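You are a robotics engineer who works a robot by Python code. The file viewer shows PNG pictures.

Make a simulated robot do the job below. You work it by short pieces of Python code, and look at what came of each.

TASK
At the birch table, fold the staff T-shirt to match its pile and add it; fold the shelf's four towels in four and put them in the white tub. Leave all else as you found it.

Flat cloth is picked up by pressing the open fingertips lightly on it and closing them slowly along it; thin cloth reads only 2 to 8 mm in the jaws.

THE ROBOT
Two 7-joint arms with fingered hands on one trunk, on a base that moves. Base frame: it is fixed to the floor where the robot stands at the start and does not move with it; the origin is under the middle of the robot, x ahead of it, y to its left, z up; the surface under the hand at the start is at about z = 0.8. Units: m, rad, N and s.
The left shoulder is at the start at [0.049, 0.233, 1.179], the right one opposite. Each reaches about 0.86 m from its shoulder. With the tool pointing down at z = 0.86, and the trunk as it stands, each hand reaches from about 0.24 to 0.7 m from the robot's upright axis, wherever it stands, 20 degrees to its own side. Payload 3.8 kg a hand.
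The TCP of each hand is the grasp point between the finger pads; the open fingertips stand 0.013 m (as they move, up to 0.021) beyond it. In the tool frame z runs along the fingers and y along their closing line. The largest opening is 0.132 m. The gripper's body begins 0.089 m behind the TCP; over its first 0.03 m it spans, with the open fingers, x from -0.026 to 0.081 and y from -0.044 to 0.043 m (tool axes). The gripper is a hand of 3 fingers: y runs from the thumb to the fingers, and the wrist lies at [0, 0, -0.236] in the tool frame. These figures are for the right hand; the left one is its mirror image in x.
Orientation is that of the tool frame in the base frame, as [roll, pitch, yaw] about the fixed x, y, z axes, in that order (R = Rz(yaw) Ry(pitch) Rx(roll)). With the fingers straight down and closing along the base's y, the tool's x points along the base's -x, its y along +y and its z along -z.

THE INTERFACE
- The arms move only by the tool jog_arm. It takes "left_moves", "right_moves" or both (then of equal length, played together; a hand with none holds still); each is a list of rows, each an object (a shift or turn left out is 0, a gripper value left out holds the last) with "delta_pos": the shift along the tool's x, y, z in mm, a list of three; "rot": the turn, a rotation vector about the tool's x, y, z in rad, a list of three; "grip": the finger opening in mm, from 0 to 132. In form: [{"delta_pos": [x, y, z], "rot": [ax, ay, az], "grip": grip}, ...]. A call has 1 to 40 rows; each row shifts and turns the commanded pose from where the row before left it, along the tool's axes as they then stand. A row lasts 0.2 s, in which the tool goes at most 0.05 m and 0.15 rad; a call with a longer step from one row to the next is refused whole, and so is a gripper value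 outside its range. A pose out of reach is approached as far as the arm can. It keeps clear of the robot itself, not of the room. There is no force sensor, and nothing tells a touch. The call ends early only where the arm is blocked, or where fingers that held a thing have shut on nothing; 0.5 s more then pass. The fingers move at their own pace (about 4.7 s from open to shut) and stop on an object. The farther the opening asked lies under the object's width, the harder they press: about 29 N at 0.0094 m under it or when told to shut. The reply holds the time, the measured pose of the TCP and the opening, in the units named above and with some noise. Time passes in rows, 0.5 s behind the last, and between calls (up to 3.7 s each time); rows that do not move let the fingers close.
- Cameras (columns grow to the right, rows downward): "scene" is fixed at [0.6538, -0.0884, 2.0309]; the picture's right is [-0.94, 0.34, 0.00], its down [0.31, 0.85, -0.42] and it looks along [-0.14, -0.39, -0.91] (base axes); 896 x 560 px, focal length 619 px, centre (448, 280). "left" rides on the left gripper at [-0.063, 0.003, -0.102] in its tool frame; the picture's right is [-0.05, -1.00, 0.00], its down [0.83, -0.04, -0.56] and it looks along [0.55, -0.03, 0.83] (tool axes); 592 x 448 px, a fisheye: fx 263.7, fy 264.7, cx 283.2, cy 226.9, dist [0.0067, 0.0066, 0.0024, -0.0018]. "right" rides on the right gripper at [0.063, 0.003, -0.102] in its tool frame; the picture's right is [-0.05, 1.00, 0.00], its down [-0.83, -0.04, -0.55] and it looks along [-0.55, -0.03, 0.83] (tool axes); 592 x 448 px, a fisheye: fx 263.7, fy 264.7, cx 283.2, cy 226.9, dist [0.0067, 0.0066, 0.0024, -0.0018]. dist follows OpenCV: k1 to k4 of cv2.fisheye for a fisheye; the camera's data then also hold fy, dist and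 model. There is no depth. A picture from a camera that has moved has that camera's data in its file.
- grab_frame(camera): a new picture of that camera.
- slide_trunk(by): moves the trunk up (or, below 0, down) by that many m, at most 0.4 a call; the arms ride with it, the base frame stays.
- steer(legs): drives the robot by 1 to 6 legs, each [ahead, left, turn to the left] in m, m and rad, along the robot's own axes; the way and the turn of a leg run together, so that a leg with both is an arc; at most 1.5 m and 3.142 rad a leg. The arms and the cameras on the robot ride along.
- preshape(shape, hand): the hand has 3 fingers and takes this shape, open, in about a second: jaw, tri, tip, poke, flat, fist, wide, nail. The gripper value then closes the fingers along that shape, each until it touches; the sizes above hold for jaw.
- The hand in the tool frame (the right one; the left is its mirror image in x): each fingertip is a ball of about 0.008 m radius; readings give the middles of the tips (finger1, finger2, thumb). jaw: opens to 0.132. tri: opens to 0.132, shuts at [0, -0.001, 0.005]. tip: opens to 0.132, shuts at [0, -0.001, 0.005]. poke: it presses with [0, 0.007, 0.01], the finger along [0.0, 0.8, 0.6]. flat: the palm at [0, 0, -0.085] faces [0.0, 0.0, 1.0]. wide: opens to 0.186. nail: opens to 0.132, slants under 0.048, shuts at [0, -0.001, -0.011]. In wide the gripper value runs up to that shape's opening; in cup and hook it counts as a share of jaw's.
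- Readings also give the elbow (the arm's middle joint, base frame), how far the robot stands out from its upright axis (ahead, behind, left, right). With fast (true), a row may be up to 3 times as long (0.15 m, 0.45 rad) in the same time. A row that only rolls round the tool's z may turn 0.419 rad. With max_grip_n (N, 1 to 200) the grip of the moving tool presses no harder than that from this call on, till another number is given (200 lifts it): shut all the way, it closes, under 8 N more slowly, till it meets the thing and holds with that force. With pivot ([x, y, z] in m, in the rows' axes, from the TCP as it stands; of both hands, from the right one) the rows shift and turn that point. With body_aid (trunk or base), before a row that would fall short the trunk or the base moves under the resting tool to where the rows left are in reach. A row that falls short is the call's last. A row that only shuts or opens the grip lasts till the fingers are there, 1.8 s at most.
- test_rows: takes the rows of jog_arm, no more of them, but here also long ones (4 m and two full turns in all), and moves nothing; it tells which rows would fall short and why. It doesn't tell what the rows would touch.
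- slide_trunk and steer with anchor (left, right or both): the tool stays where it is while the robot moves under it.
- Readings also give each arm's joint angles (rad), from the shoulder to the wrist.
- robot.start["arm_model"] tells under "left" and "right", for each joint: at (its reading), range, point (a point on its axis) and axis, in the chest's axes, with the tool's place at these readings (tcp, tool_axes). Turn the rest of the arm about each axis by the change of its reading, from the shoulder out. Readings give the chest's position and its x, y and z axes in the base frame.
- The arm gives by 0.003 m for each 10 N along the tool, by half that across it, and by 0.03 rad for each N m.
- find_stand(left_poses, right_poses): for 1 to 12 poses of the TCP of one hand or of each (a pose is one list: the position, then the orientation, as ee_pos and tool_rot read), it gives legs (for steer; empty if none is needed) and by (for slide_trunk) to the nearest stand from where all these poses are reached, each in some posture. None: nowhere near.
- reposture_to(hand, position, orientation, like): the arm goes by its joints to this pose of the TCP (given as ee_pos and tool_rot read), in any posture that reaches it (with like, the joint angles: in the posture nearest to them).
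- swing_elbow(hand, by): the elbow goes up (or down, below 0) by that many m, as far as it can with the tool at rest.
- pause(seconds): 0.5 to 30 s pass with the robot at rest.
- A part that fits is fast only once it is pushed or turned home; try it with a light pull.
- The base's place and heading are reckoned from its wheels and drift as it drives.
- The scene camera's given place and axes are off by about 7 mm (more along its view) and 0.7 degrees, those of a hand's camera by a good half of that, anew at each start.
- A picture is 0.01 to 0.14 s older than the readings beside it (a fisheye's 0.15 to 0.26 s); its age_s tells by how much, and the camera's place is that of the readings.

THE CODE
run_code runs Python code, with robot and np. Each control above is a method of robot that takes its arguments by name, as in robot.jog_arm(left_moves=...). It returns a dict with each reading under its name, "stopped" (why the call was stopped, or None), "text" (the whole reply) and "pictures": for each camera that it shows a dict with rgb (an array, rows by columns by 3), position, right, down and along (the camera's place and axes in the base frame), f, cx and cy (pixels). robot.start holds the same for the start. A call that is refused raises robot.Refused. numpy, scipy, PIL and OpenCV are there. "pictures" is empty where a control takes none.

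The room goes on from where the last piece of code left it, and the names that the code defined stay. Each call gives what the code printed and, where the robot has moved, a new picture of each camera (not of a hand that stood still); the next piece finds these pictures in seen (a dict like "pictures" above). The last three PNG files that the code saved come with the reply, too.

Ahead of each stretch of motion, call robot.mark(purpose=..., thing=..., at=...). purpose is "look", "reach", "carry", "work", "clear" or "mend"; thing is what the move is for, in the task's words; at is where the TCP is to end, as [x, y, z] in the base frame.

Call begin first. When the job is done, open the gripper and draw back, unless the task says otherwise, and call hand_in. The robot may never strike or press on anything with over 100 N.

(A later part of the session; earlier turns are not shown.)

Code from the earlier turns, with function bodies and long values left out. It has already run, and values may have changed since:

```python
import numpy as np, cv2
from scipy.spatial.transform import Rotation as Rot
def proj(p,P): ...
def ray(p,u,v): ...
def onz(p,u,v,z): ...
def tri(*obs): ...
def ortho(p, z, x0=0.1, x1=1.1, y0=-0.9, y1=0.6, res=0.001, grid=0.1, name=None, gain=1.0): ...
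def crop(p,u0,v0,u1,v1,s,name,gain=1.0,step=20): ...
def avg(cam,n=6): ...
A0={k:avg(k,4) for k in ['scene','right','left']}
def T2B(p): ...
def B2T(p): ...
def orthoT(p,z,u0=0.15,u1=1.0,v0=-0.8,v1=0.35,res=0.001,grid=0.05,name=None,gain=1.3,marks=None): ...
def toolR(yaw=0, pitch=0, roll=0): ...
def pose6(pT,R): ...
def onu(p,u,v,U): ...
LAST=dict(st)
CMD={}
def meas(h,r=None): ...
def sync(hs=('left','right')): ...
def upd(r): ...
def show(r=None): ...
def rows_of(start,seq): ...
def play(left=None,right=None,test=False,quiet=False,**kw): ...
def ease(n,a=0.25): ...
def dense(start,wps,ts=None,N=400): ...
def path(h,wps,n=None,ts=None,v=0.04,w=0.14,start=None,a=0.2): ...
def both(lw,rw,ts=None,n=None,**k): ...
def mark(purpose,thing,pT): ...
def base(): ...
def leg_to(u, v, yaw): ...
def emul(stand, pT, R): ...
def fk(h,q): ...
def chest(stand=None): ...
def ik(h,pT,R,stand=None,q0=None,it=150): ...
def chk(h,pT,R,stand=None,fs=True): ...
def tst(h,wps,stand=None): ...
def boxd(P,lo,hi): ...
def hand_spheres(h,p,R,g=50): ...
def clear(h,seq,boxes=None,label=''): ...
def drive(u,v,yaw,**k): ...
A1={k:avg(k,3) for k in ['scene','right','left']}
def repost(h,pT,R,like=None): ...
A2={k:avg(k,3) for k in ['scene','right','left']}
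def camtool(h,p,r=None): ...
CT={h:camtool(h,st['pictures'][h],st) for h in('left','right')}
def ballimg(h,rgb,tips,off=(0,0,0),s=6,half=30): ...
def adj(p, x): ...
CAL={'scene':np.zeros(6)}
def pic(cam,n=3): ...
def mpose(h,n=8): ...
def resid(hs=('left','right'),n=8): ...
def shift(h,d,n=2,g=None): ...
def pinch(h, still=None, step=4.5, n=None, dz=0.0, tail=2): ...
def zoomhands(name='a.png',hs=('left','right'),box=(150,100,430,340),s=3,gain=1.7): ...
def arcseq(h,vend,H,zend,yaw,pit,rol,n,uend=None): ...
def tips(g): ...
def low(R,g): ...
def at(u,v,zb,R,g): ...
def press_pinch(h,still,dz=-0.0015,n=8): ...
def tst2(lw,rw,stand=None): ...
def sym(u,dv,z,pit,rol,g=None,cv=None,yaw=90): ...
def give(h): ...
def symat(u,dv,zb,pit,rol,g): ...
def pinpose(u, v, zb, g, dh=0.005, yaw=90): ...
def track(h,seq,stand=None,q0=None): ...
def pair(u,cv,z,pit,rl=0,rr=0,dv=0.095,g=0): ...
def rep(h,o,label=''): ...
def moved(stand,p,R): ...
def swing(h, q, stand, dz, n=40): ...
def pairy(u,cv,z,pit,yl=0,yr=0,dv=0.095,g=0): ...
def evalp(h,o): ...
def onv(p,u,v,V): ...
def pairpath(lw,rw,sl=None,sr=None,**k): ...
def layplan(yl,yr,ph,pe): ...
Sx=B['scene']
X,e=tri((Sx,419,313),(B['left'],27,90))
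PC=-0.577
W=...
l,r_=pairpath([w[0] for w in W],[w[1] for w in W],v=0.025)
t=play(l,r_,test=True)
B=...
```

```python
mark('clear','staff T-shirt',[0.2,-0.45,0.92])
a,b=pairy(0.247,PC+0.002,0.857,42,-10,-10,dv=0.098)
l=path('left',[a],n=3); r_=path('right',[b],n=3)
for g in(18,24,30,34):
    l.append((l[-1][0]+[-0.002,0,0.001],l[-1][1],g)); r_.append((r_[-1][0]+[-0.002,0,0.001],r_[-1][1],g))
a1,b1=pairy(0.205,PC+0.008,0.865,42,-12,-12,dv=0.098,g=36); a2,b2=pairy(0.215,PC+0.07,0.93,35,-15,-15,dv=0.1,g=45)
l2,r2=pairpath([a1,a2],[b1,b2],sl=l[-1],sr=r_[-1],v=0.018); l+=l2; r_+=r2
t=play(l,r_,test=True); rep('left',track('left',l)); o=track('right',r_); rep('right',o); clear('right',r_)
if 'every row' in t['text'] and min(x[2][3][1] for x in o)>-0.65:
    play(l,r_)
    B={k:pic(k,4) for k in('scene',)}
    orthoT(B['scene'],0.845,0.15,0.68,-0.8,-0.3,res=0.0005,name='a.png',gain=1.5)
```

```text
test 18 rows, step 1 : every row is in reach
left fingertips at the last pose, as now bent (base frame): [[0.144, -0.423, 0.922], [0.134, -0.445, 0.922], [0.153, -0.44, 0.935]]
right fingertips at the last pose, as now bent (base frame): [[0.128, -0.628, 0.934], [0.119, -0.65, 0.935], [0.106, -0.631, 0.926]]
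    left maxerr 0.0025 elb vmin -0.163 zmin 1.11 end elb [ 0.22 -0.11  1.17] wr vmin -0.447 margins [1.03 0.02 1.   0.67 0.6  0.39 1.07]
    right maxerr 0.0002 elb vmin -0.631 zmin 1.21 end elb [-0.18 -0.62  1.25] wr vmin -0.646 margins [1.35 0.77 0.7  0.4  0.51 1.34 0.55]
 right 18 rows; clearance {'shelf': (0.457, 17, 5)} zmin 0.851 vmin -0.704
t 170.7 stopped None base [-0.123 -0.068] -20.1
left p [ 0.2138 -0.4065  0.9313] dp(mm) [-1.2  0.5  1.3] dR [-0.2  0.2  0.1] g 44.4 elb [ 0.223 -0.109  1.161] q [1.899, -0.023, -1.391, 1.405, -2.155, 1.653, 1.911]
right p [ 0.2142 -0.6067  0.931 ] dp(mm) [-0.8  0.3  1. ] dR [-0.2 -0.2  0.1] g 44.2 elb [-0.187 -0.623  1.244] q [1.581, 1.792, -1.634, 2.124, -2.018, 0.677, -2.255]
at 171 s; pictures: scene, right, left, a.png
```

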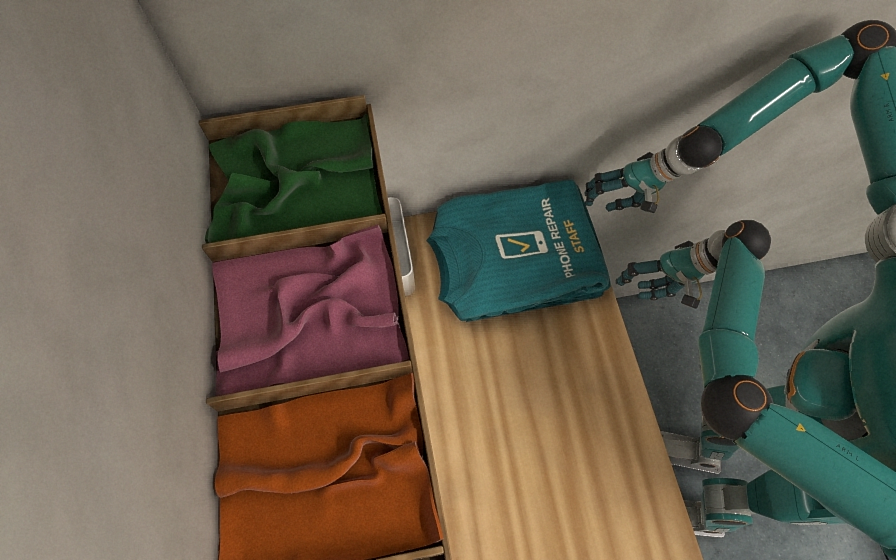

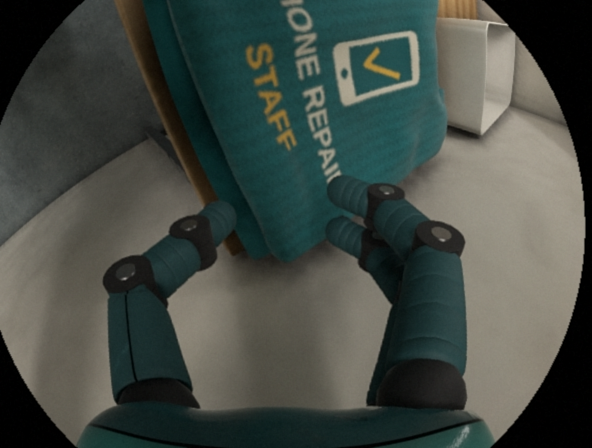

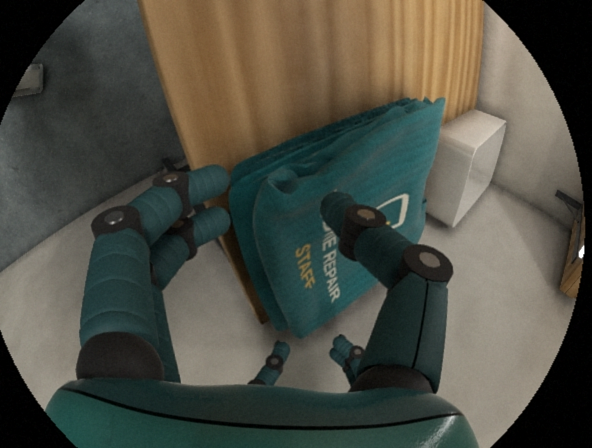

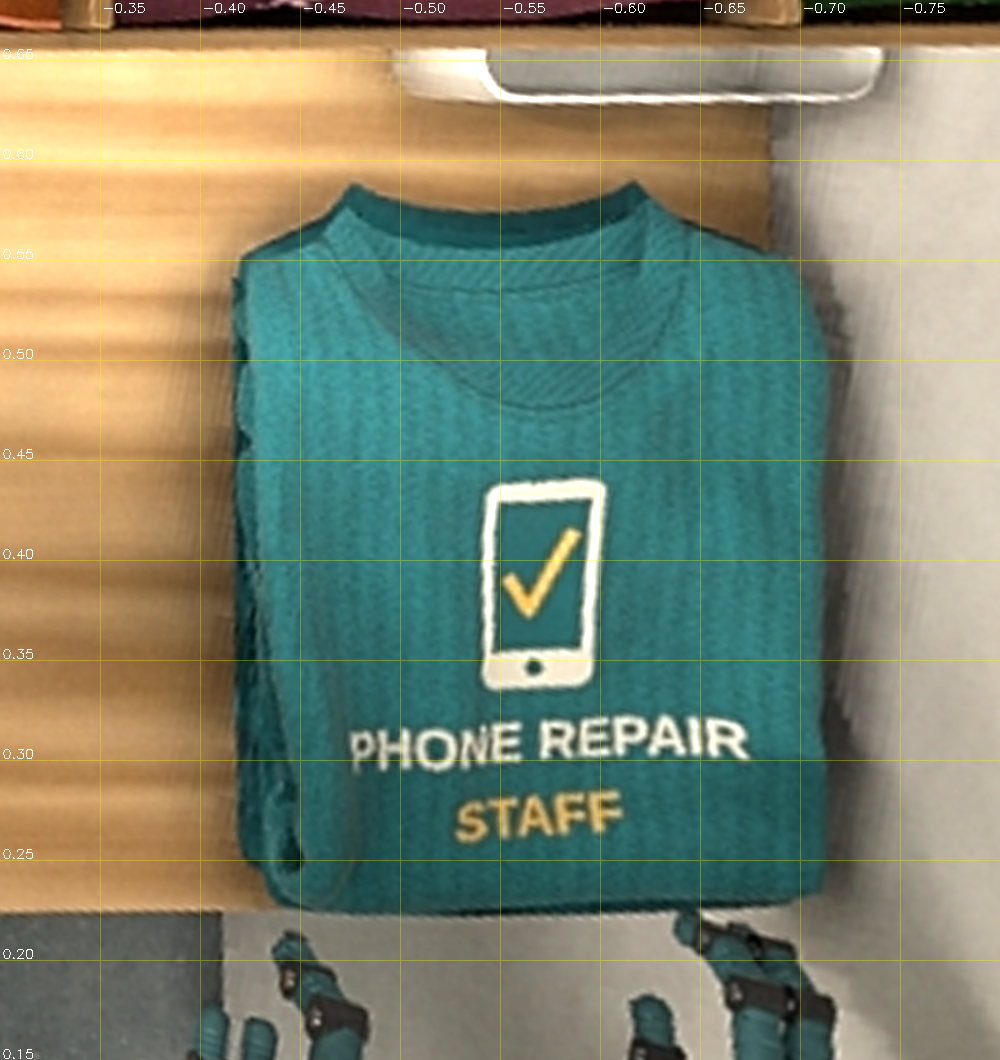

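```python
B={k:pic(k,5) for k in('left','right','scene')}
crop(B['left'],200,70,520,360,3,'a.png',1.8,10)
for nm,o in {'phone button':((B['scene'],541,243),(B['right'],345,73)),'S of STAFF':((B['scene'],579,252),(B['left'],302,250),(B['right'],258,50))}.items():
    X,e=tri(*o); print(nm,B2T(X).round(3),e)
orthoT(B['scene'],1.2,0.62,0.97,-0.74,0.05,res=0.0005,name='b.png',gain=1.7)
```

```text
phone button [ 0.348 -0.569  0.855] [0.0086 0.0086]
S of STAFF [ 0.272 -0.533  0.858] [0.0098 0.0057 0.005 ]
at 171 s; pictures: a.png, b.png
```

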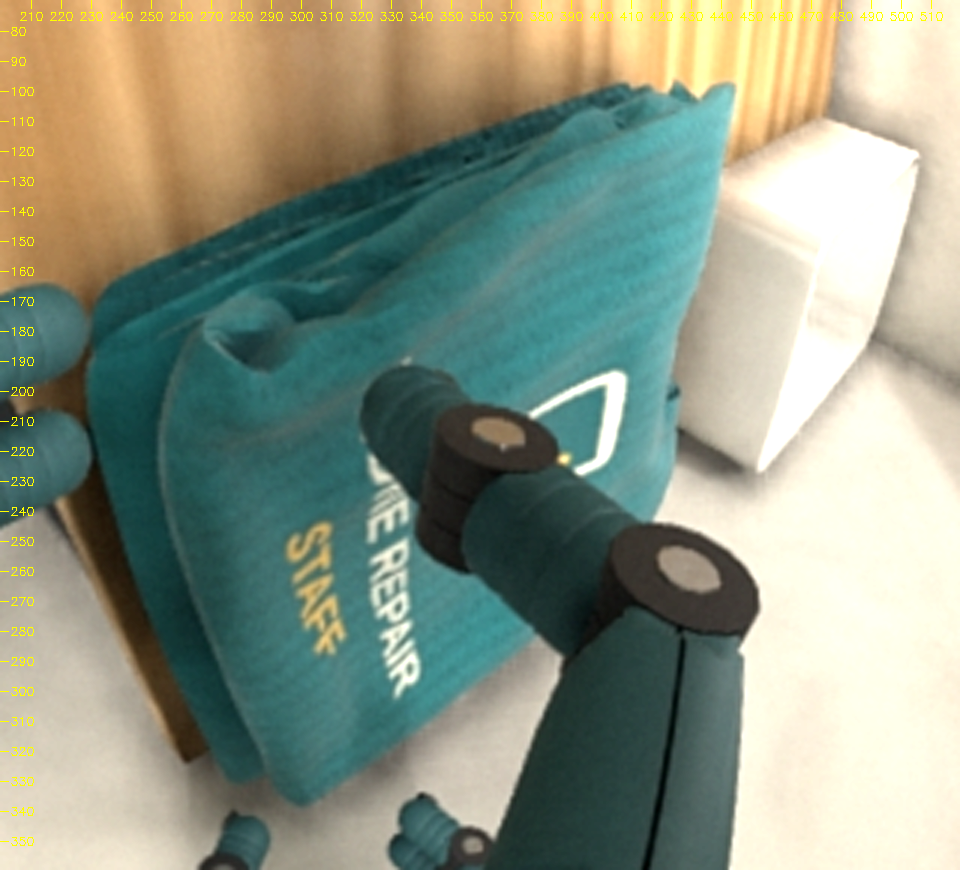

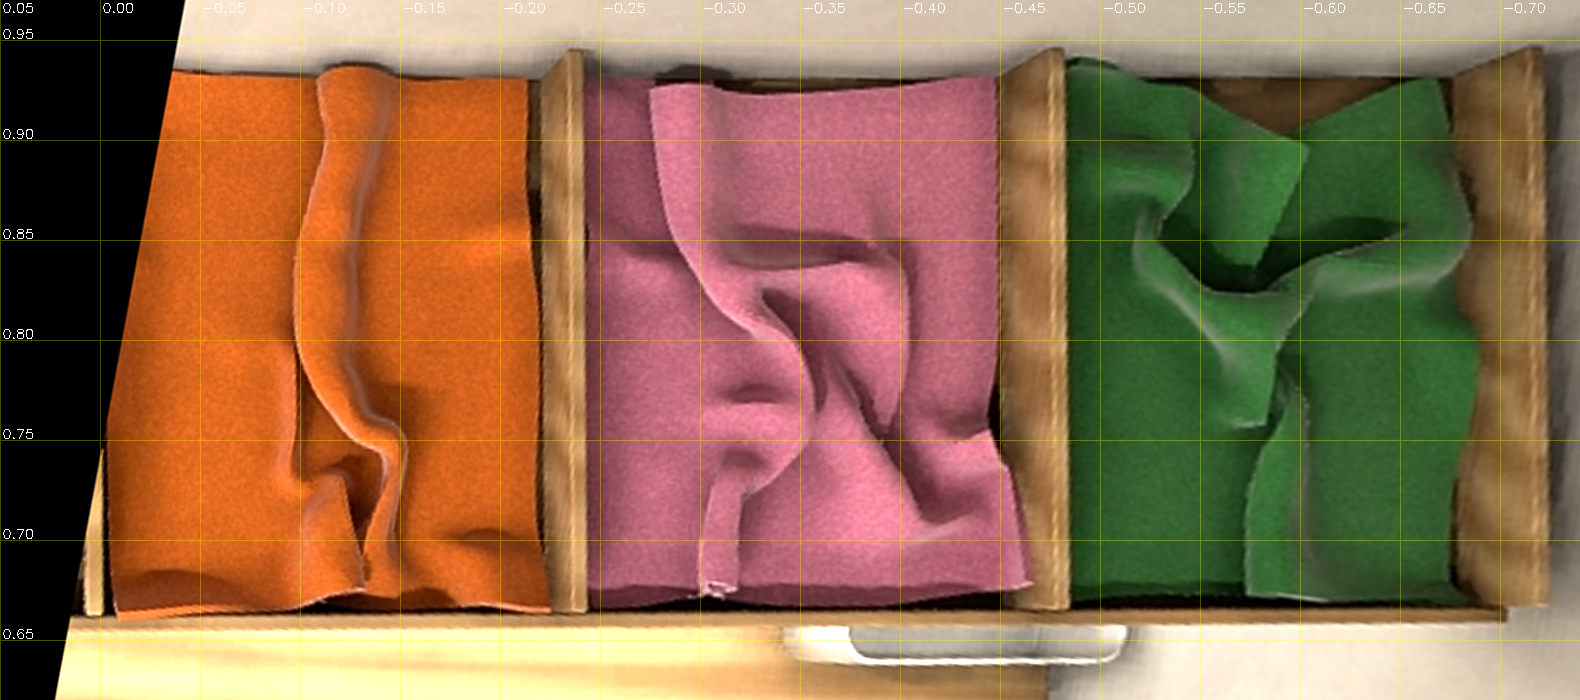

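```python
S,Rr,L=A0['scene'],adj(A0['right'],CAL['right']),adj(A0['left'],CAL['left'])
for nm,o in {'right knee':((S,678,466),(Rr,352,33)),'right thigh cover tip':((S,687,462),(L,298,228),(Rr,358,26)),'right thigh cover top':((S,730,447),(L,298,258)),'face':((S,749,493),(L,277,318),(Rr,462,72))}.items():
    print(nm,*tri(*o))
crop(A2['right'],150,190,450,420,4,'a.png',1.7,10)
crop(A1['right'],200,0,540,170,4,'b.png',1.5,10)
crop(B['scene'],640,330,896,560,4,'c.png',1.7,10)
```

```text
right knee [ 0.0787 -0.1016  0.5329] [0.0026 0.0026]
right thigh cover tip [ 0.0636 -0.0945  0.5776] [0.0085 0.0069 0.0021]
right thigh cover top [-0.0131 -0.0945  0.6333] [0.0013 0.0013]
face [ 0.1925 -0.0207  1.0266] [0.0084 0.01   0.0074]
at 171 s; pictures: a.png, b.png, c.png
```

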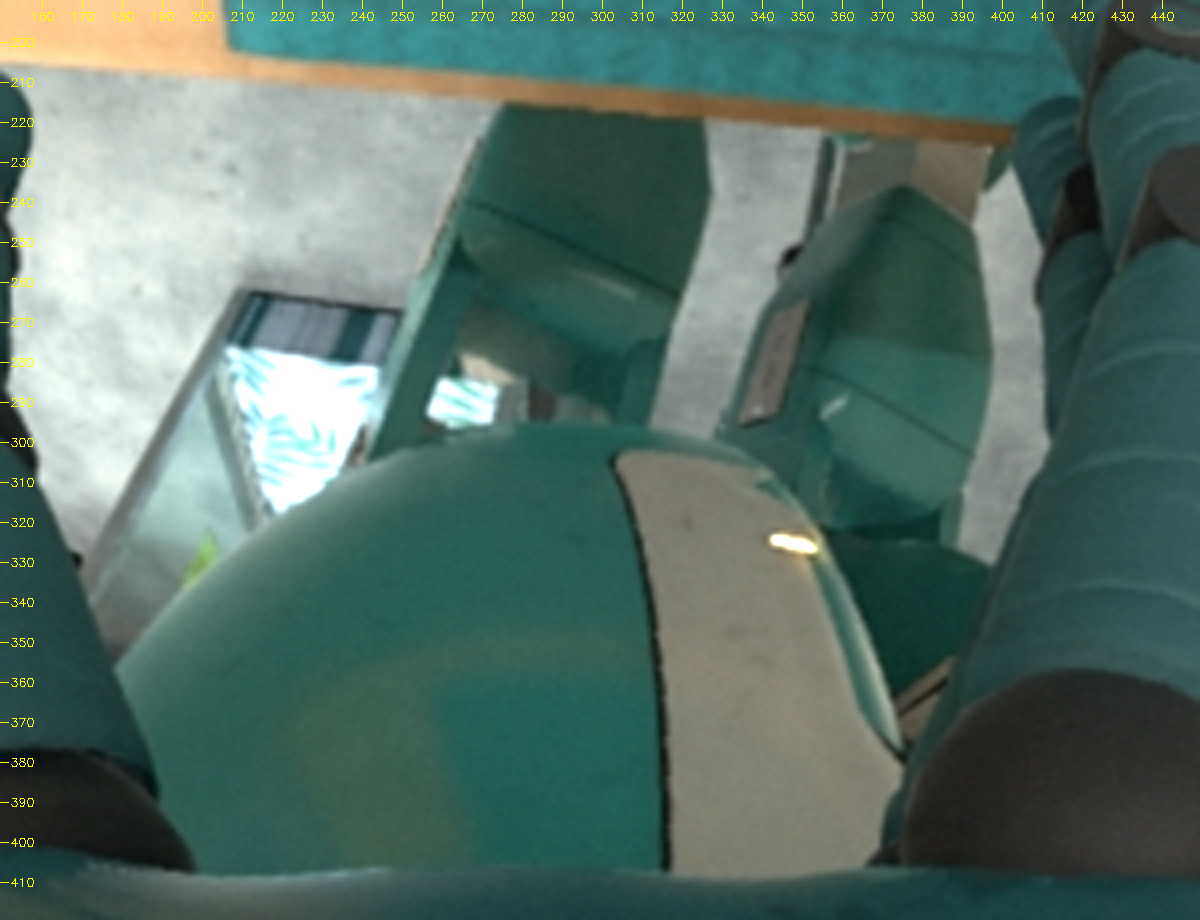

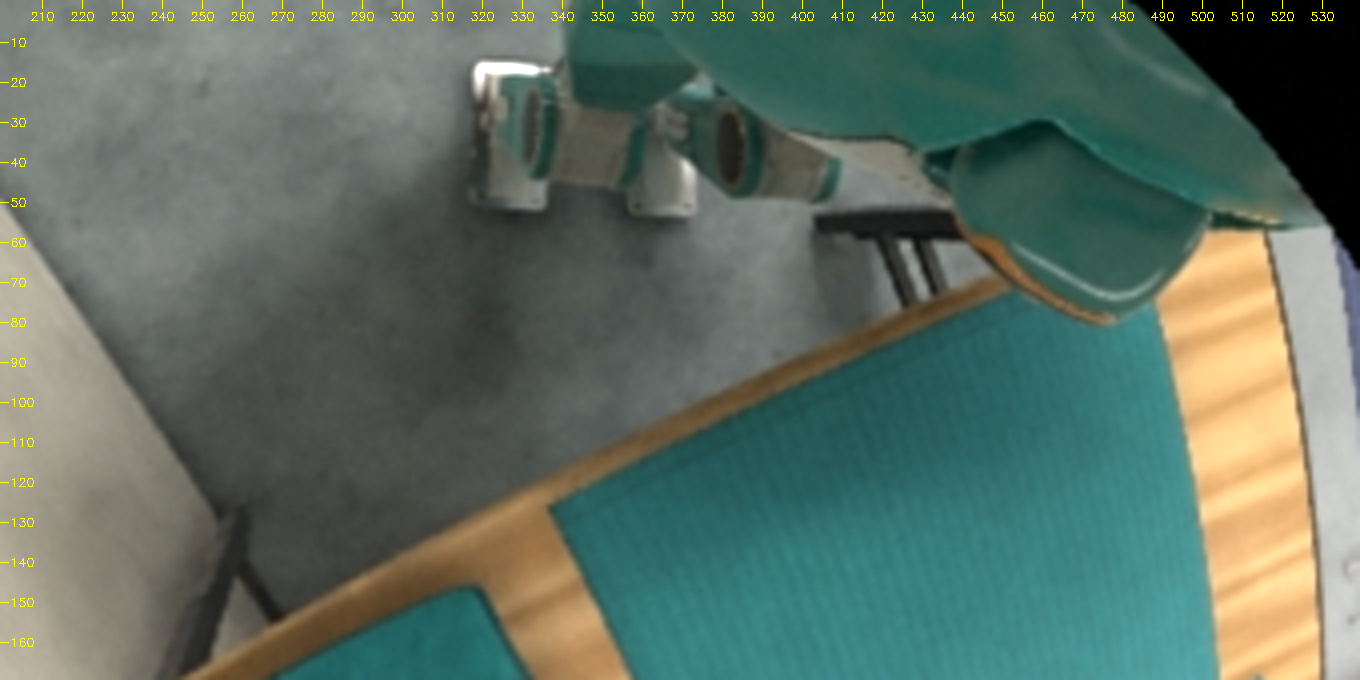

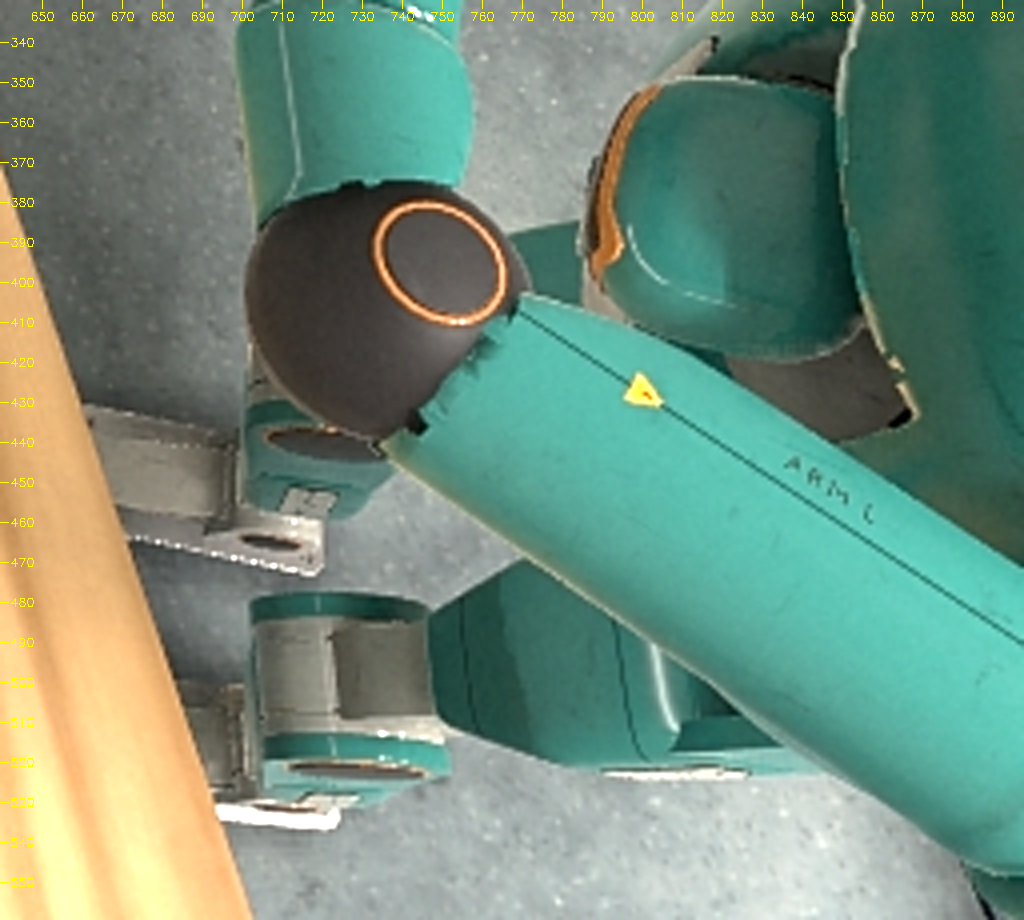

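```python
def rob(P,stand):
    Rs=Rot.from_euler('z',-stand[2],degrees=True).as_matrix(); return Rs@(B2T(P)-[stand[0],stand[1],0])
for nm,p,px,stand in [('A0 left',L,[(236,272),(262,292),(296,272)],(0,0,9.4)),('A2 right',adj(A2['right'],CAL['right']),[(270,297),(295,295),(330,301)],(0.001,-0.03,-28.5))]:
    for u,v in px: print(nm,[rob(onz(p,u,v,z),stand).round(3)[:2].tolist() for z in(0.8,0.85,0.9)])
CB=-0.118
def bin_pose(h,u,v,zb,pit,g,yaw=0):
    # closing along v, two fingers outward; thumb and the lower finger level, their undersides at zb
    R=Rot.from_euler('z',yaw,degrees=True).as_matrix()@toolR(0 if h=='left' else 180,pit)
    t=tips(g); w=t@R.T; k=int(np.argmin(w[:2,2])); d=w[k]-w[2]
    ax=np.cross(R[:,1],[0,0,1.]); ax/=np.linalg.norm(ax); ang=-np.arctan2(d[2],d@R[:,1])
    R=Rot.from_rotvec(ax*ang).as_matrix()@R; w=t@R.T
    return np.array([u,v,zb+0.008-w[2,2]]),R,g
for su in(0.04,0.07):
    stand=(su,CB,0)
    for pit in(12,18,25):
        print(su,pit,end=' '); p,R,g=bin_pose('left',0.705,CB+0.055,1.192,pit,28); chk('left',p,R,stand,False)
print((tips(28)@R.T).round(4))
```

```text
A0 left [[0.074, 0.069], [0.123, 0.06], [0.171, 0.051]]
A0 left [[0.01, 0.007], [0.065, 0.005], [0.121, 0.003]]
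A0 left [[0.084, -0.071], [0.131, -0.064], [0.178, -0.058]]
A2 right [[0.034, 0.133], [0.094, 0.147], [0.154, 0.162]]
A2 right [[0.056, 0.11], [0.111, 0.13], [0.165, 0.15]]
A2 right [[0.071, 0.07], [0.122, 0.1], [0.173, 0.13]]
0.04 12 left [ 0.705 -0.063  1.205] err 0.0234 d_sw 0.621 q [ 2.26  0.36 -1.33  0.35 -1.54  1.78 -1.1 ] elb [ 0.37 -0.    1.31] wr [ 0.63 -0.07  1.43] 
0.04 18 left [ 0.705 -0.063  1.206] err 0.0032 d_sw 0.623 q [ 2.29  0.24 -1.34  0.14 -1.61  1.71 -1.22] elb [0.37 0.02 1.31] wr [ 0.63 -0.08  1.43] 
0.04 25 left [ 0.705 -0.063  1.206] err 0.0 d_sw 0.601 q [ 2.21  0.48 -1.26  0.72 -1.73  1.67 -0.91] elb [0.39 0.08 1.31] wr [ 0.61 -0.09  1.42] 
0.07 12 left [ 0.705 -0.063  1.205] err 0.0002 d_sw 0.622 q [ 2.28  0.3  -1.32  0.27 -1.55  1.82 -1.14] elb [0.4  0.02 1.32] wr [ 0.66 -0.08  1.44] 
0.07 18 left [ 0.705 -0.063  1.206] err 0.0 d_sw 0.601 q [ 2.21  0.49 -1.22  0.72 -1.66  1.78 -0.9 ] elb [0.42 0.09 1.31] wr [ 0.63 -0.08  1.43] 
0.07 25 left [ 0.705 -0.063  1.206] err 0.0 d_sw 0.576 q [ 2.18  0.58 -1.22  0.97 -1.73  1.73 -0.77] elb [0.42 0.12 1.31] wr [ 0.61 -0.09  1.42] 
[[-0.0089  0.0233 -0.0064]
 [ 0.0129  0.022   0.0036]
 [ 0.0017 -0.0217 -0.0064]]
at 171 s; pictures: none, as the robot has not moved
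```

```python
def from_stand(stand,p,R):
    # the pose now that becomes (p,R) once the robot has driven to 'stand'
    return emul(stand,p,R)
ST=(0.09,CB,0)
tl=from_stand(ST,[0.56,CB+0.10,1.28],toolR(0,25)); tr=from_stand(ST,[0.56,CB-0.10,1.28],toolR(180,25))
l,r_=both([([0.28,-0.28,1.05],toolR(45,30),40),(*tl,30)],[([0.27,-0.48,1.05],toolR(220,30),40),(*tr,30)],v=0.045)
ol=track('left',l); or_=track('right',r_); rep('left',ol); rep('right',or_); t=play(l,r_,test=True)
if 'every row' in t['text'] and min(x[2][3][1] for x in or_)>-0.65:
    mark('reach','orange towel',[0.56,CB+0.10,1.28]); play(l,r_)
    if not LAST['stopped']: r=drive(*ST)
```

```text
left maxerr 0.0002 elb vmin -0.102 zmin 1.17 end elb [0.29 0.15 1.34] wr vmin -0.364 margins [0.76 0.42 1.18 0.64 0.73 0.06 1.13]
    right maxerr 0.0003 elb vmin -0.624 zmin 1.24 end elb [ 0.01 -0.5   1.39] wr vmin -0.565 margins [0.53 0.79 0.95 0.38 0.88 0.28 0.78]
test 15 rows, step 1 : every row is in reach
left fingertips at the last pose, as now bent (base frame): [[0.351, -0.171, 1.281], [0.332, -0.161, 1.271], [0.311, -0.219, 1.277]]
right fingertips at the last pose, as now bent (base frame): [[0.223, -0.397, 1.281], [0.204, -0.387, 1.271], [0.243, -0.339, 1.277]]
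t 174.2 stopped None base [-0.123 -0.068] -20.1
left p [ 0.3517 -0.1348  1.2806] dp(mm) [-0.8  0.5  0.6] dR [-0.1 -0.1  0. ] g 31.0 elb [0.263 0.172 1.371] q [2.365, 1.021, -1.194, 1.649, -1.333, 1.799, -0.37]
right p [ 0.2829 -0.3221  1.2805] dp(mm) [-0.9  1.   0.5] dR [-0.2  0.1  0.1] g 30.5 elb [-0.002 -0.495  1.396] q [2.506, 1.047, -1.403, 1.651, -1.241, 1.686, -0.401]
t 176.5 stopped None base [ 0.096 -0.12 ] 0.6
left p [ 0.5589 -0.0165  1.281 ] dp(mm) [0. 0. 0.] dR [0. 0. 0.] g 31.3 elb [0.371 0.24  1.371] q [2.365, 1.021, -1.194, 1.651, -1.335, 1.801, -0.37]
right p [ 0.5596 -0.2161  1.2812] dp(mm) [0. 0. 0.] dR [0. 0. 0.] g 30.7 elb [ 0.354 -0.478  1.397] q [2.506, 1.047, -1.401, 1.653, -1.243, 1.686, -0.401]
at 176 s; pictures: scene, right, left
```

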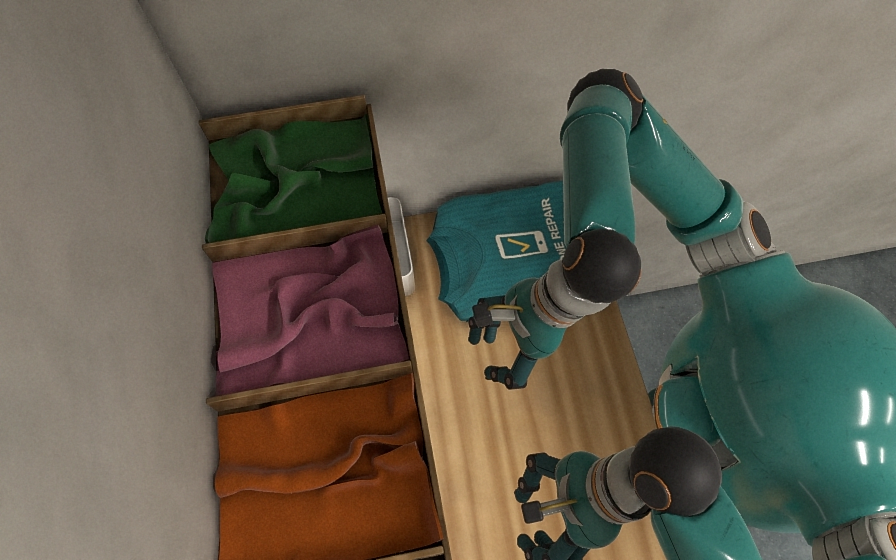

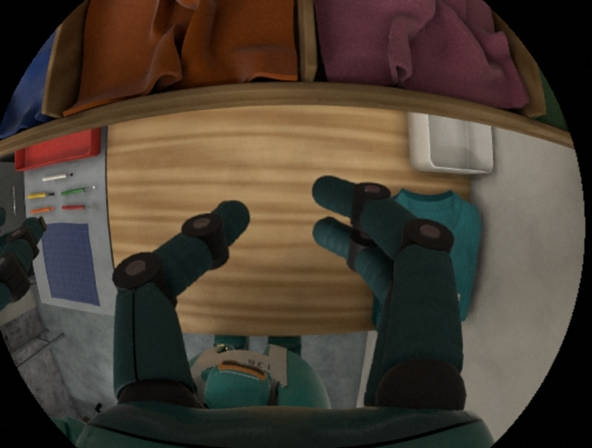

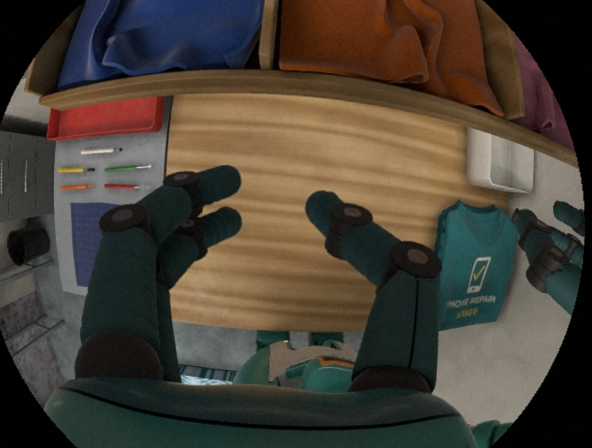

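```python
C1={k:pic(k,5) for k in('left','right','scene')}
crop(C1['left'],230,0,560,150,5,'a.png',2.0,10)
crop(C1['right'],30,0,360,150,5,'b.png',2.0,10)
crop(C1['scene'],360,350,460,560,6,'c.png',1.8,10)
```

```text
at 176 s; pictures: a.png, b.png, c.png
```

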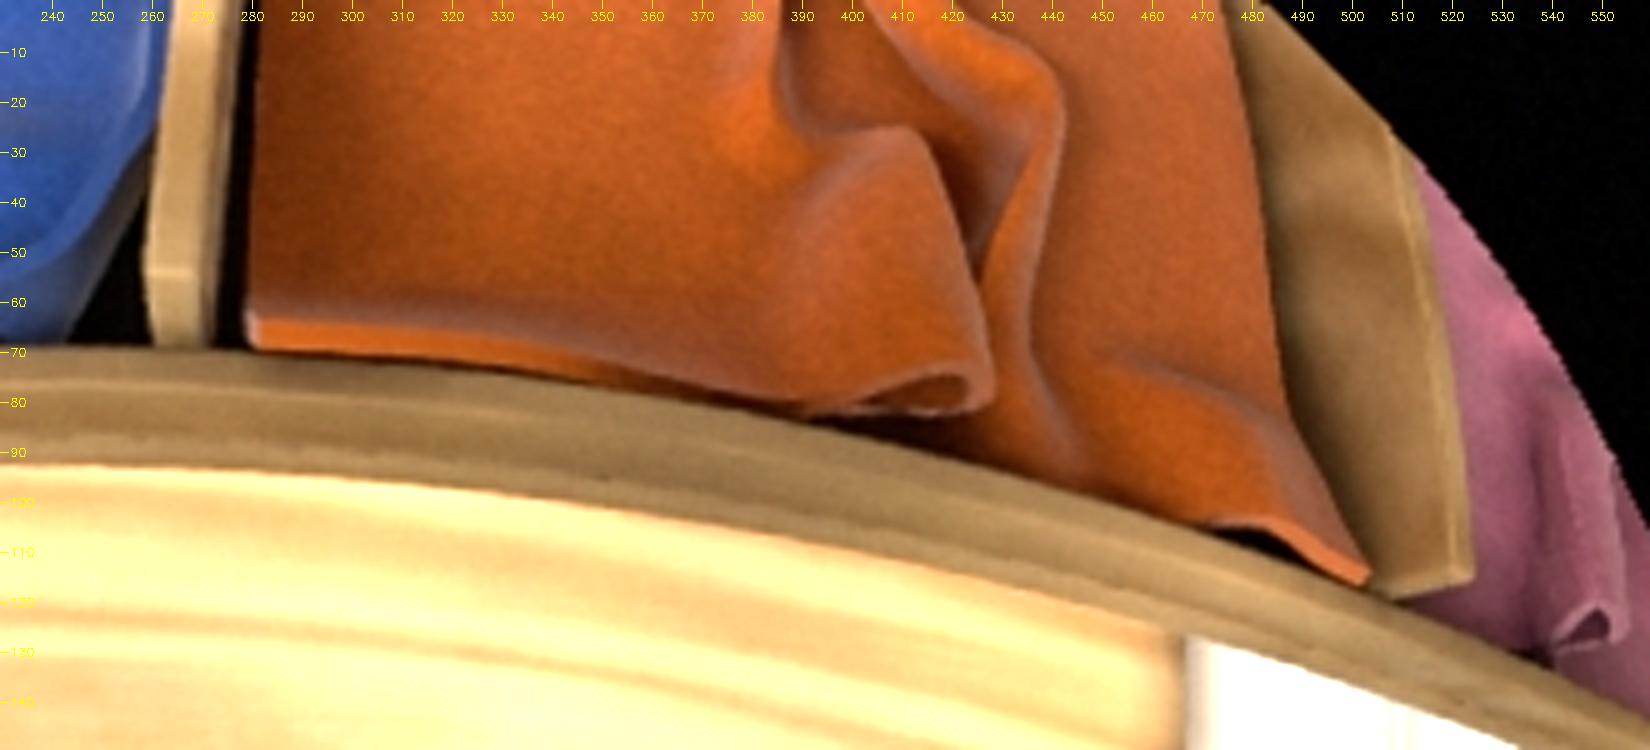

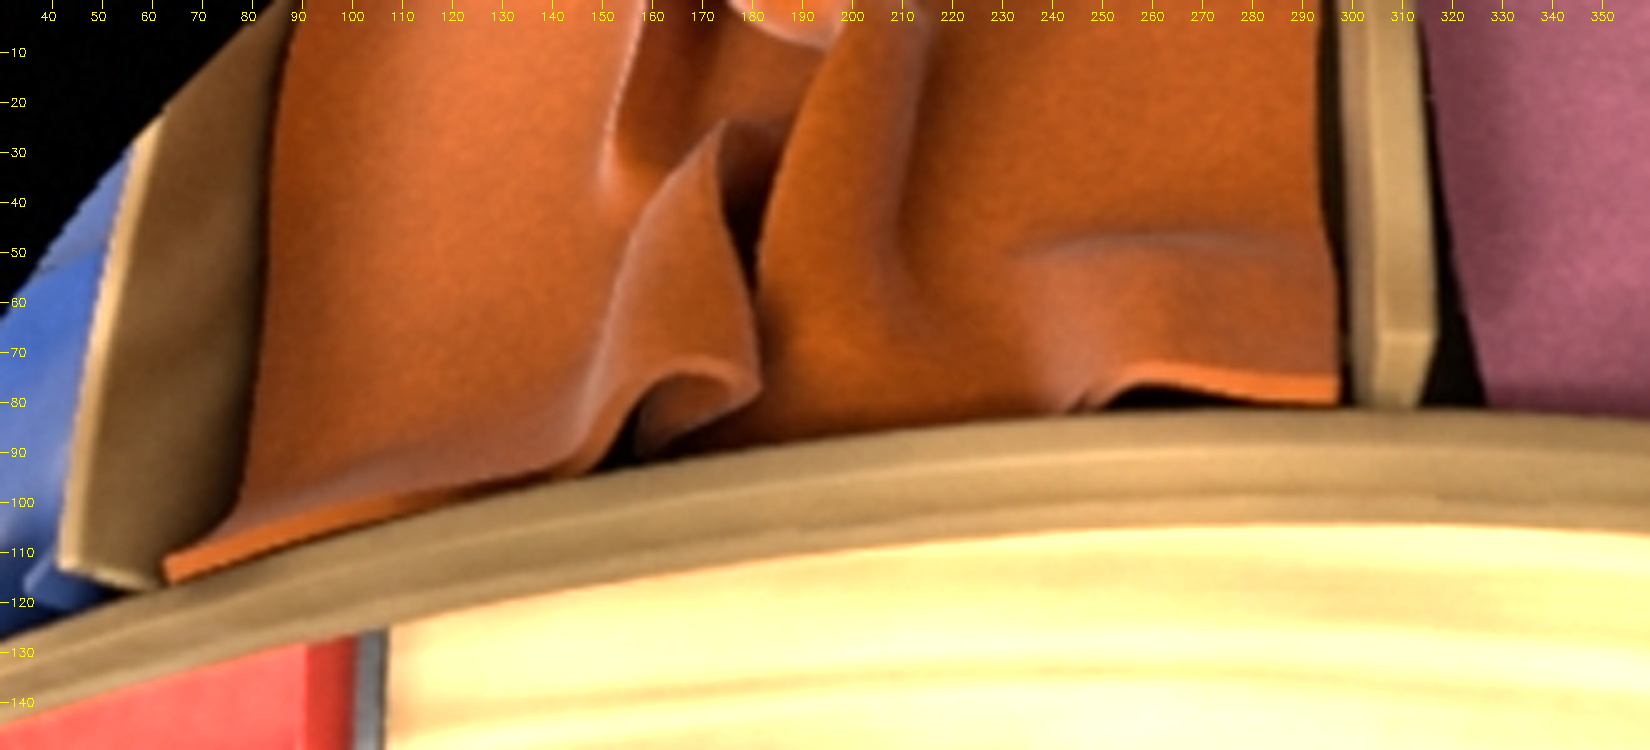

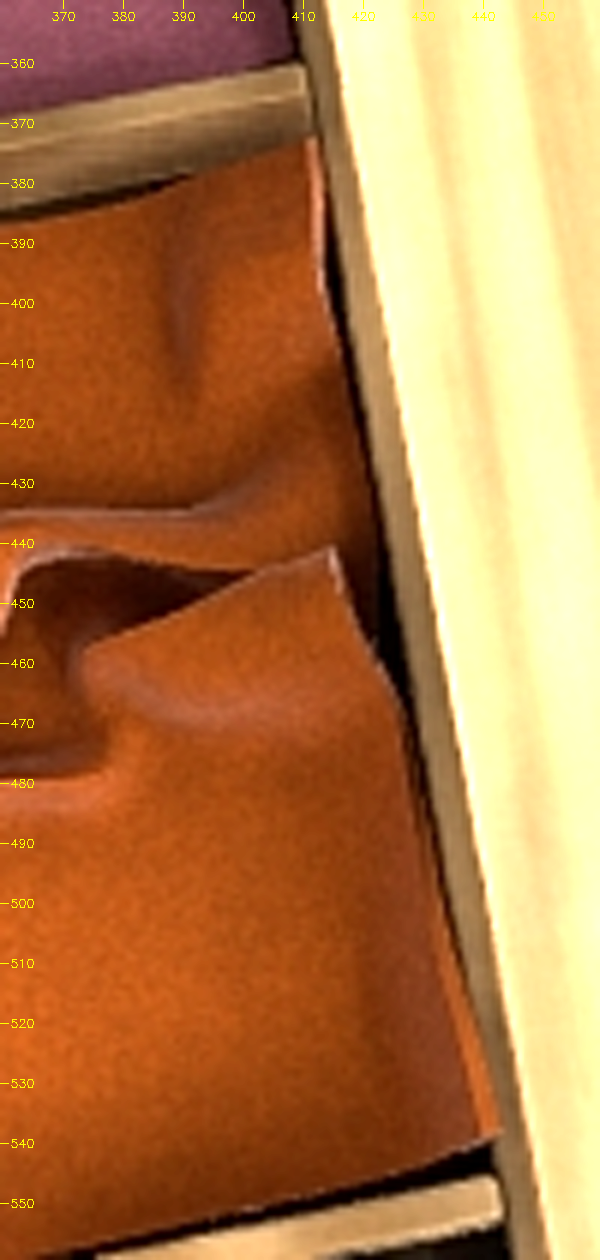

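```python
Lc,Rc_,Sc=C1['left'],C1['right'],C1['scene']
def T3(nm,*o):
    X,e=tri(*o); print(nm,B2T(X).round(4),e); return B2T(X)
T3('corner L',(Lc,280,66),(Rc_,63.5,113)); T3('corner R',(Lc,502.5,114),(Rc_,297,77))
T3('loop top',(Lc,420,72),(Rc_,170,71))
T3('divL r',(Lc,268.5,53.5),(Rc_,45,113)); T3('divL l',(Lc,259,53.5),(Rc_,41.5,113))
T3('divR l',(Lc,520.5,115),(Rc_,305.5,66)); T3('divR r',(Lc,524,115),(Rc_,316,66))
T3('divL meets lip',(Lc,270,69),(Rc_,60,118)); T3('divR meets lip',(Lc,508,119.5),(Rc_,303,81))
T3('fold tip',(Lc,411,25),(Rc_,175,24))
for nm,p,px in(('L',Lc,[(290,69.3),(290,76.5),(290,85.5),(290,93)]),('R',Rc_,[(290,81),(290,89.5),(290,98),(290,104.3)])):
    print(nm,[B2T(onz(p,u,v,1.21)).round(4).tolist() for u,v in px[:2]],[onu(p,u,v,0.658).round(4).tolist() for u,v in px[1:]])
print('scene',B2T(onz(Sc,441,538.5,1.22)).round(4),B2T(onz(Sc,412,372.5,1.22)).round(4))
```

```text
corner L [ 0.6606 -0.0148  1.2217] [0.0013 0.0013]
corner R [ 0.6607 -0.2307  1.2156] [0.0015 0.0015]
loop top [ 0.6761 -0.1302  1.2171] [0.0002 0.0002]
divL r [ 0.66   -0.0068  1.2399] [0.0003 0.0003]
divL l [ 6.6110e-01 -3.0000e-04  1.2391e+00] [0.0011 0.0011]
divR l [ 0.6587 -0.2358  1.2362] [0.0002 0.0002]
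divR r [ 0.6602 -0.2432  1.2349] [0.0009 0.0009]
divL meets lip [ 0.658  -0.0075  1.2199] [0.0009 0.0009]
divR meets lip [ 0.6555 -0.2348  1.2194] [0.0014 0.0014]
fold tip [ 0.7277 -0.1282  1.212 ] [0.0004 0.0004]
L [[0.6624, -0.0225, 1.21], [0.6561, -0.0228, 1.21]] [[0.658, -0.0229, 1.2056], [0.658, -0.0239, 1.1859], [0.658, -0.0249, 1.1668]]
R [[0.6582, -0.2255, 1.21], [0.651, -0.2252, 1.21]] [[0.658, -0.2256, 1.1917], [0.658, -0.2258, 1.1694], [0.658, -0.2259, 1.15]]
scene [ 0.6626 -0.0085  1.22  ] [ 0.6642 -0.2191  1.22  ]
at 176 s; pictures: none, as the robot has not moved
```

```python
ct=adj(CT['left'],CAL['left'])
def onx(p,u,v,X):
    d=ray(p,u,v); t=(X-p['position'][0])/d[0]; return (p['position']+t*d).round(4)
for g,px in {31:[(181,179),(122,216),(352,215),(416,257)],44:[(166,179),(112,218),(365,213),(427,261)],8:[(213,178),(147,213),(317,213),(392,250)],132:[(112,184),(88,225),(429,219),(438,263)]}.items():
    print(g,'finger',onx(ct,*px[0],-0.022),onx(ct,*px[1],-0.023),'thumb',onx(ct,*px[2],-0.011),onx(ct,*px[3],-0.012))
crop(Sc,490,430,640,560,6,'a.png',1.8,10)
p,R=meas('left'); print(proj(Sc,T2B(np.array(LAST['left_fingertips']+[[0,0,-0.236],[0,0,-0.089]])@R.T+p)).round(1).tolist())
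```

```text
31 finger [-0.022   0.0357 -0.0191] [-0.023   0.0456 -0.0485] thumb [-0.011  -0.0315 -0.0224] [-0.012  -0.0482 -0.0487]
44 finger [-0.022   0.0422 -0.0191] [-0.023   0.0487 -0.0498] thumb [-0.011  -0.0376 -0.0202] [-0.012  -0.0517 -0.0508]
8 finger [-0.022   0.023  -0.0179] [-0.023   0.0375 -0.0463] thumb [-0.011  -0.0175 -0.0222] [-0.012  -0.0403 -0.0452]
132 finger [-0.022   0.0659 -0.0233] [-0.023   0.0557 -0.0542] thumb [-0.011  -0.0678 -0.0219] [-0.012  -0.0558 -0.0518]
[[523.0, 534.3], [540.7, 532.0], [521.3, 488.4], [675.7, 466.9], [574.1, 497.4]]
at 176 s; pictures: a.png
```

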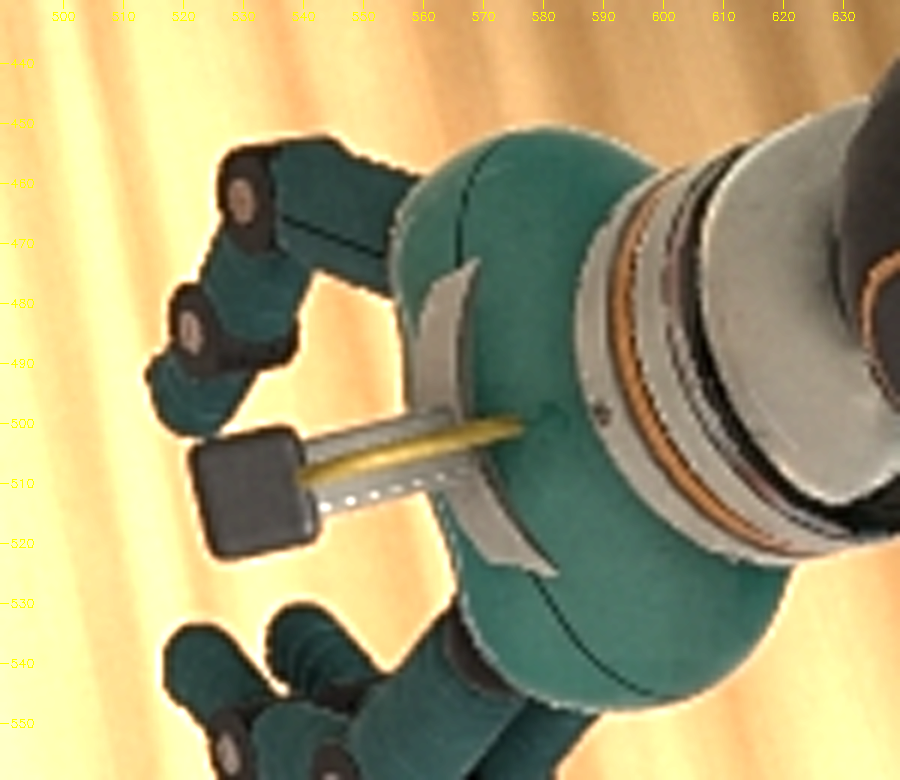

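```python
def binR(h,pit,yaw=0,rol=3.0):
    s=1 if h=='left' else -1
    return Rot.from_euler('z',yaw,degrees=True).as_matrix()@toolR(0 if h=='left' else 180,pit,s*rol)
Rl=binR('left',15); print((tips(30)@Rl.T).round(4))
mark('reach','orange towel',[0.695,-0.0615,1.212])
l=path('left',[([0.66,-0.055,1.275],binR('left',18),30),at(0.695,-0.0625,1.235,Rl,30),at(0.695,-0.0625,1.199,Rl,30)],n=14)
r_=path('right',[([0.63,-0.235,1.275],binR('right',20,0,0),30)],n=14)
t=play(l,r_,test=True); rep('left',track('left',l))
if 'every row' in t['text']: play(l,r_); zoomhands(hs=('left',),box=(100,60,460,340))
```

```text
[[-0.0104  0.0237 -0.0064]
 [ 0.0128  0.0233 -0.0002]
 [ 0.001  -0.0231 -0.0051]]
test 14 rows, step 1 : every row is in reach
left fingertips at the last pose, as now bent (base frame): [[0.692, -0.156, 1.213], [0.67, -0.151, 1.206], [0.673, -0.201, 1.208]]
right fingertips at the last pose, as now bent (base frame): [[0.592, -0.36, 1.274], [0.57, -0.357, 1.266], [0.589, -0.312, 1.271]]
    left maxerr 0.0001 elb vmin 0.09 zmin 1.33 end elb [0.43 0.11 1.33] wr vmin -0.074 margins [0.6  0.93 1.23 0.67 1.41 0.17 2.11]
t 179.7 stopped None base [ 0.097 -0.12 ] 0.6
left p [ 0.6956 -0.0629  1.2131] dp(mm) [ 0.6 -0.4 -0.3] dR [ 0.3 -0.2 -0. ] g 31.3 elb [0.427 0.112 1.336] q [2.297, 0.588, -1.395, 0.871, -1.401, 1.747, -0.805]
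right p [ 0.6309 -0.235   1.2752] dp(mm) [0.9 0.  0.2] dR [-0.  -0.1  0.2] g 30.7 elb [ 0.382 -0.453  1.379] q [2.424, 0.951, -1.429, 1.325, -1.272, 1.721, -0.644]
at 180 s; pictures: scene, right, left, a.png
```

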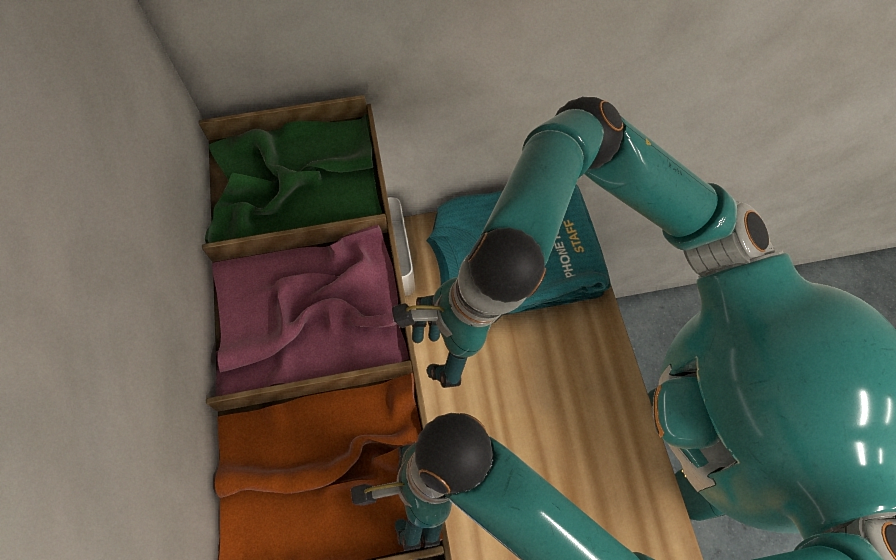

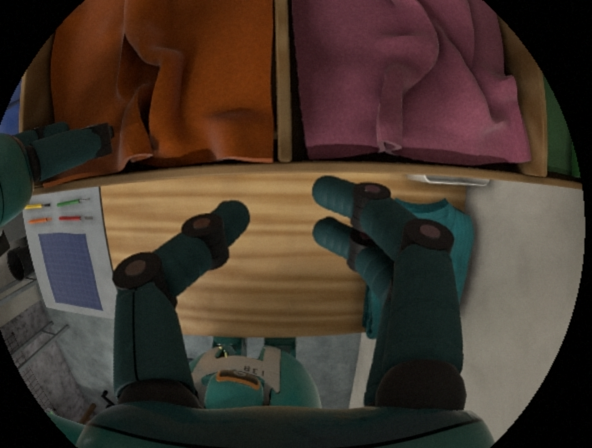

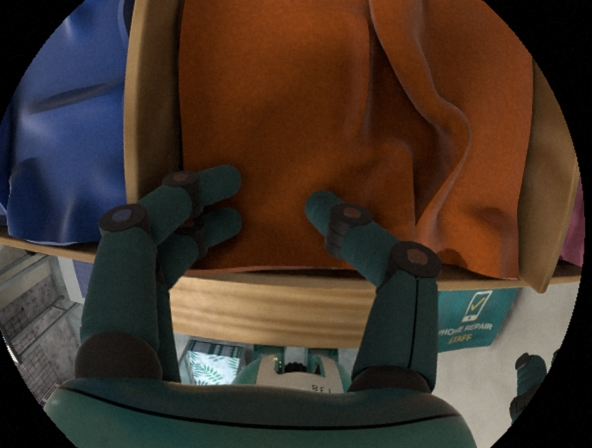

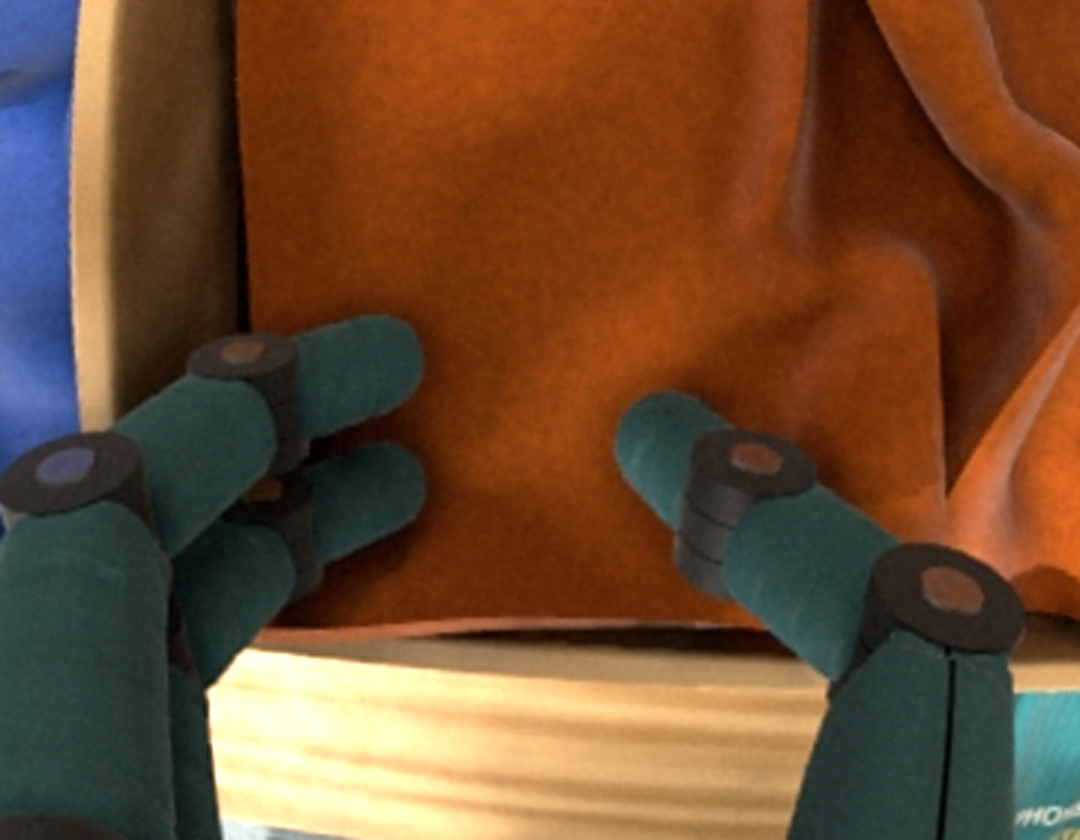

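```python
def touch(hs,want=2.6,step=0.004,maxd=0.016):
    tot={h:0 for h in hs}
    for it in range(8):
        mv={}
        for h in hs:
            gv=give(h)
            if gv<want-0.7 and tot[h]<maxd:
                d=step if gv<0.9 else (want-gv)/1000+0.0003
                mv[h]=shift(h,[0,0,-d],1); tot[h]+=d
        if not mv: break
        r=play(**mv,quiet=True); print([(h,round(CMD[h][0][2],4),round(give(h),1)) for h in hs])
        if r['stopped']: break
touch(['left']); show(); zoomhands(hs=('left',),box=(100,60,460,340))
```

```text
[('left', np.float64(1.2094), np.float64(-0.0))]
[('left', np.float64(1.2054), np.float64(3.0))]
t 180.9 stopped None base [ 0.097 -0.12 ] 0.6
left p [ 0.6955 -0.0623  1.2084] dp(mm) [0.5 0.2 3. ] dR [ 0.2 -0.2 -0.1] g 31.5 elb [0.427 0.116 1.335] q [2.288, 0.597, -1.395, 0.894, -1.405, 1.737, -0.792]
right p [ 0.6308 -0.2349  1.2749] dp(mm) [ 0.8  0.1 -0.1] dR [-0.  -0.1  0.2] g 30.7 elb [ 0.382 -0.453  1.379] q [2.423, 0.949, -1.429, 1.325, -1.274, 1.719, -0.644]
at 181 s; pictures: scene, left, a.png
```

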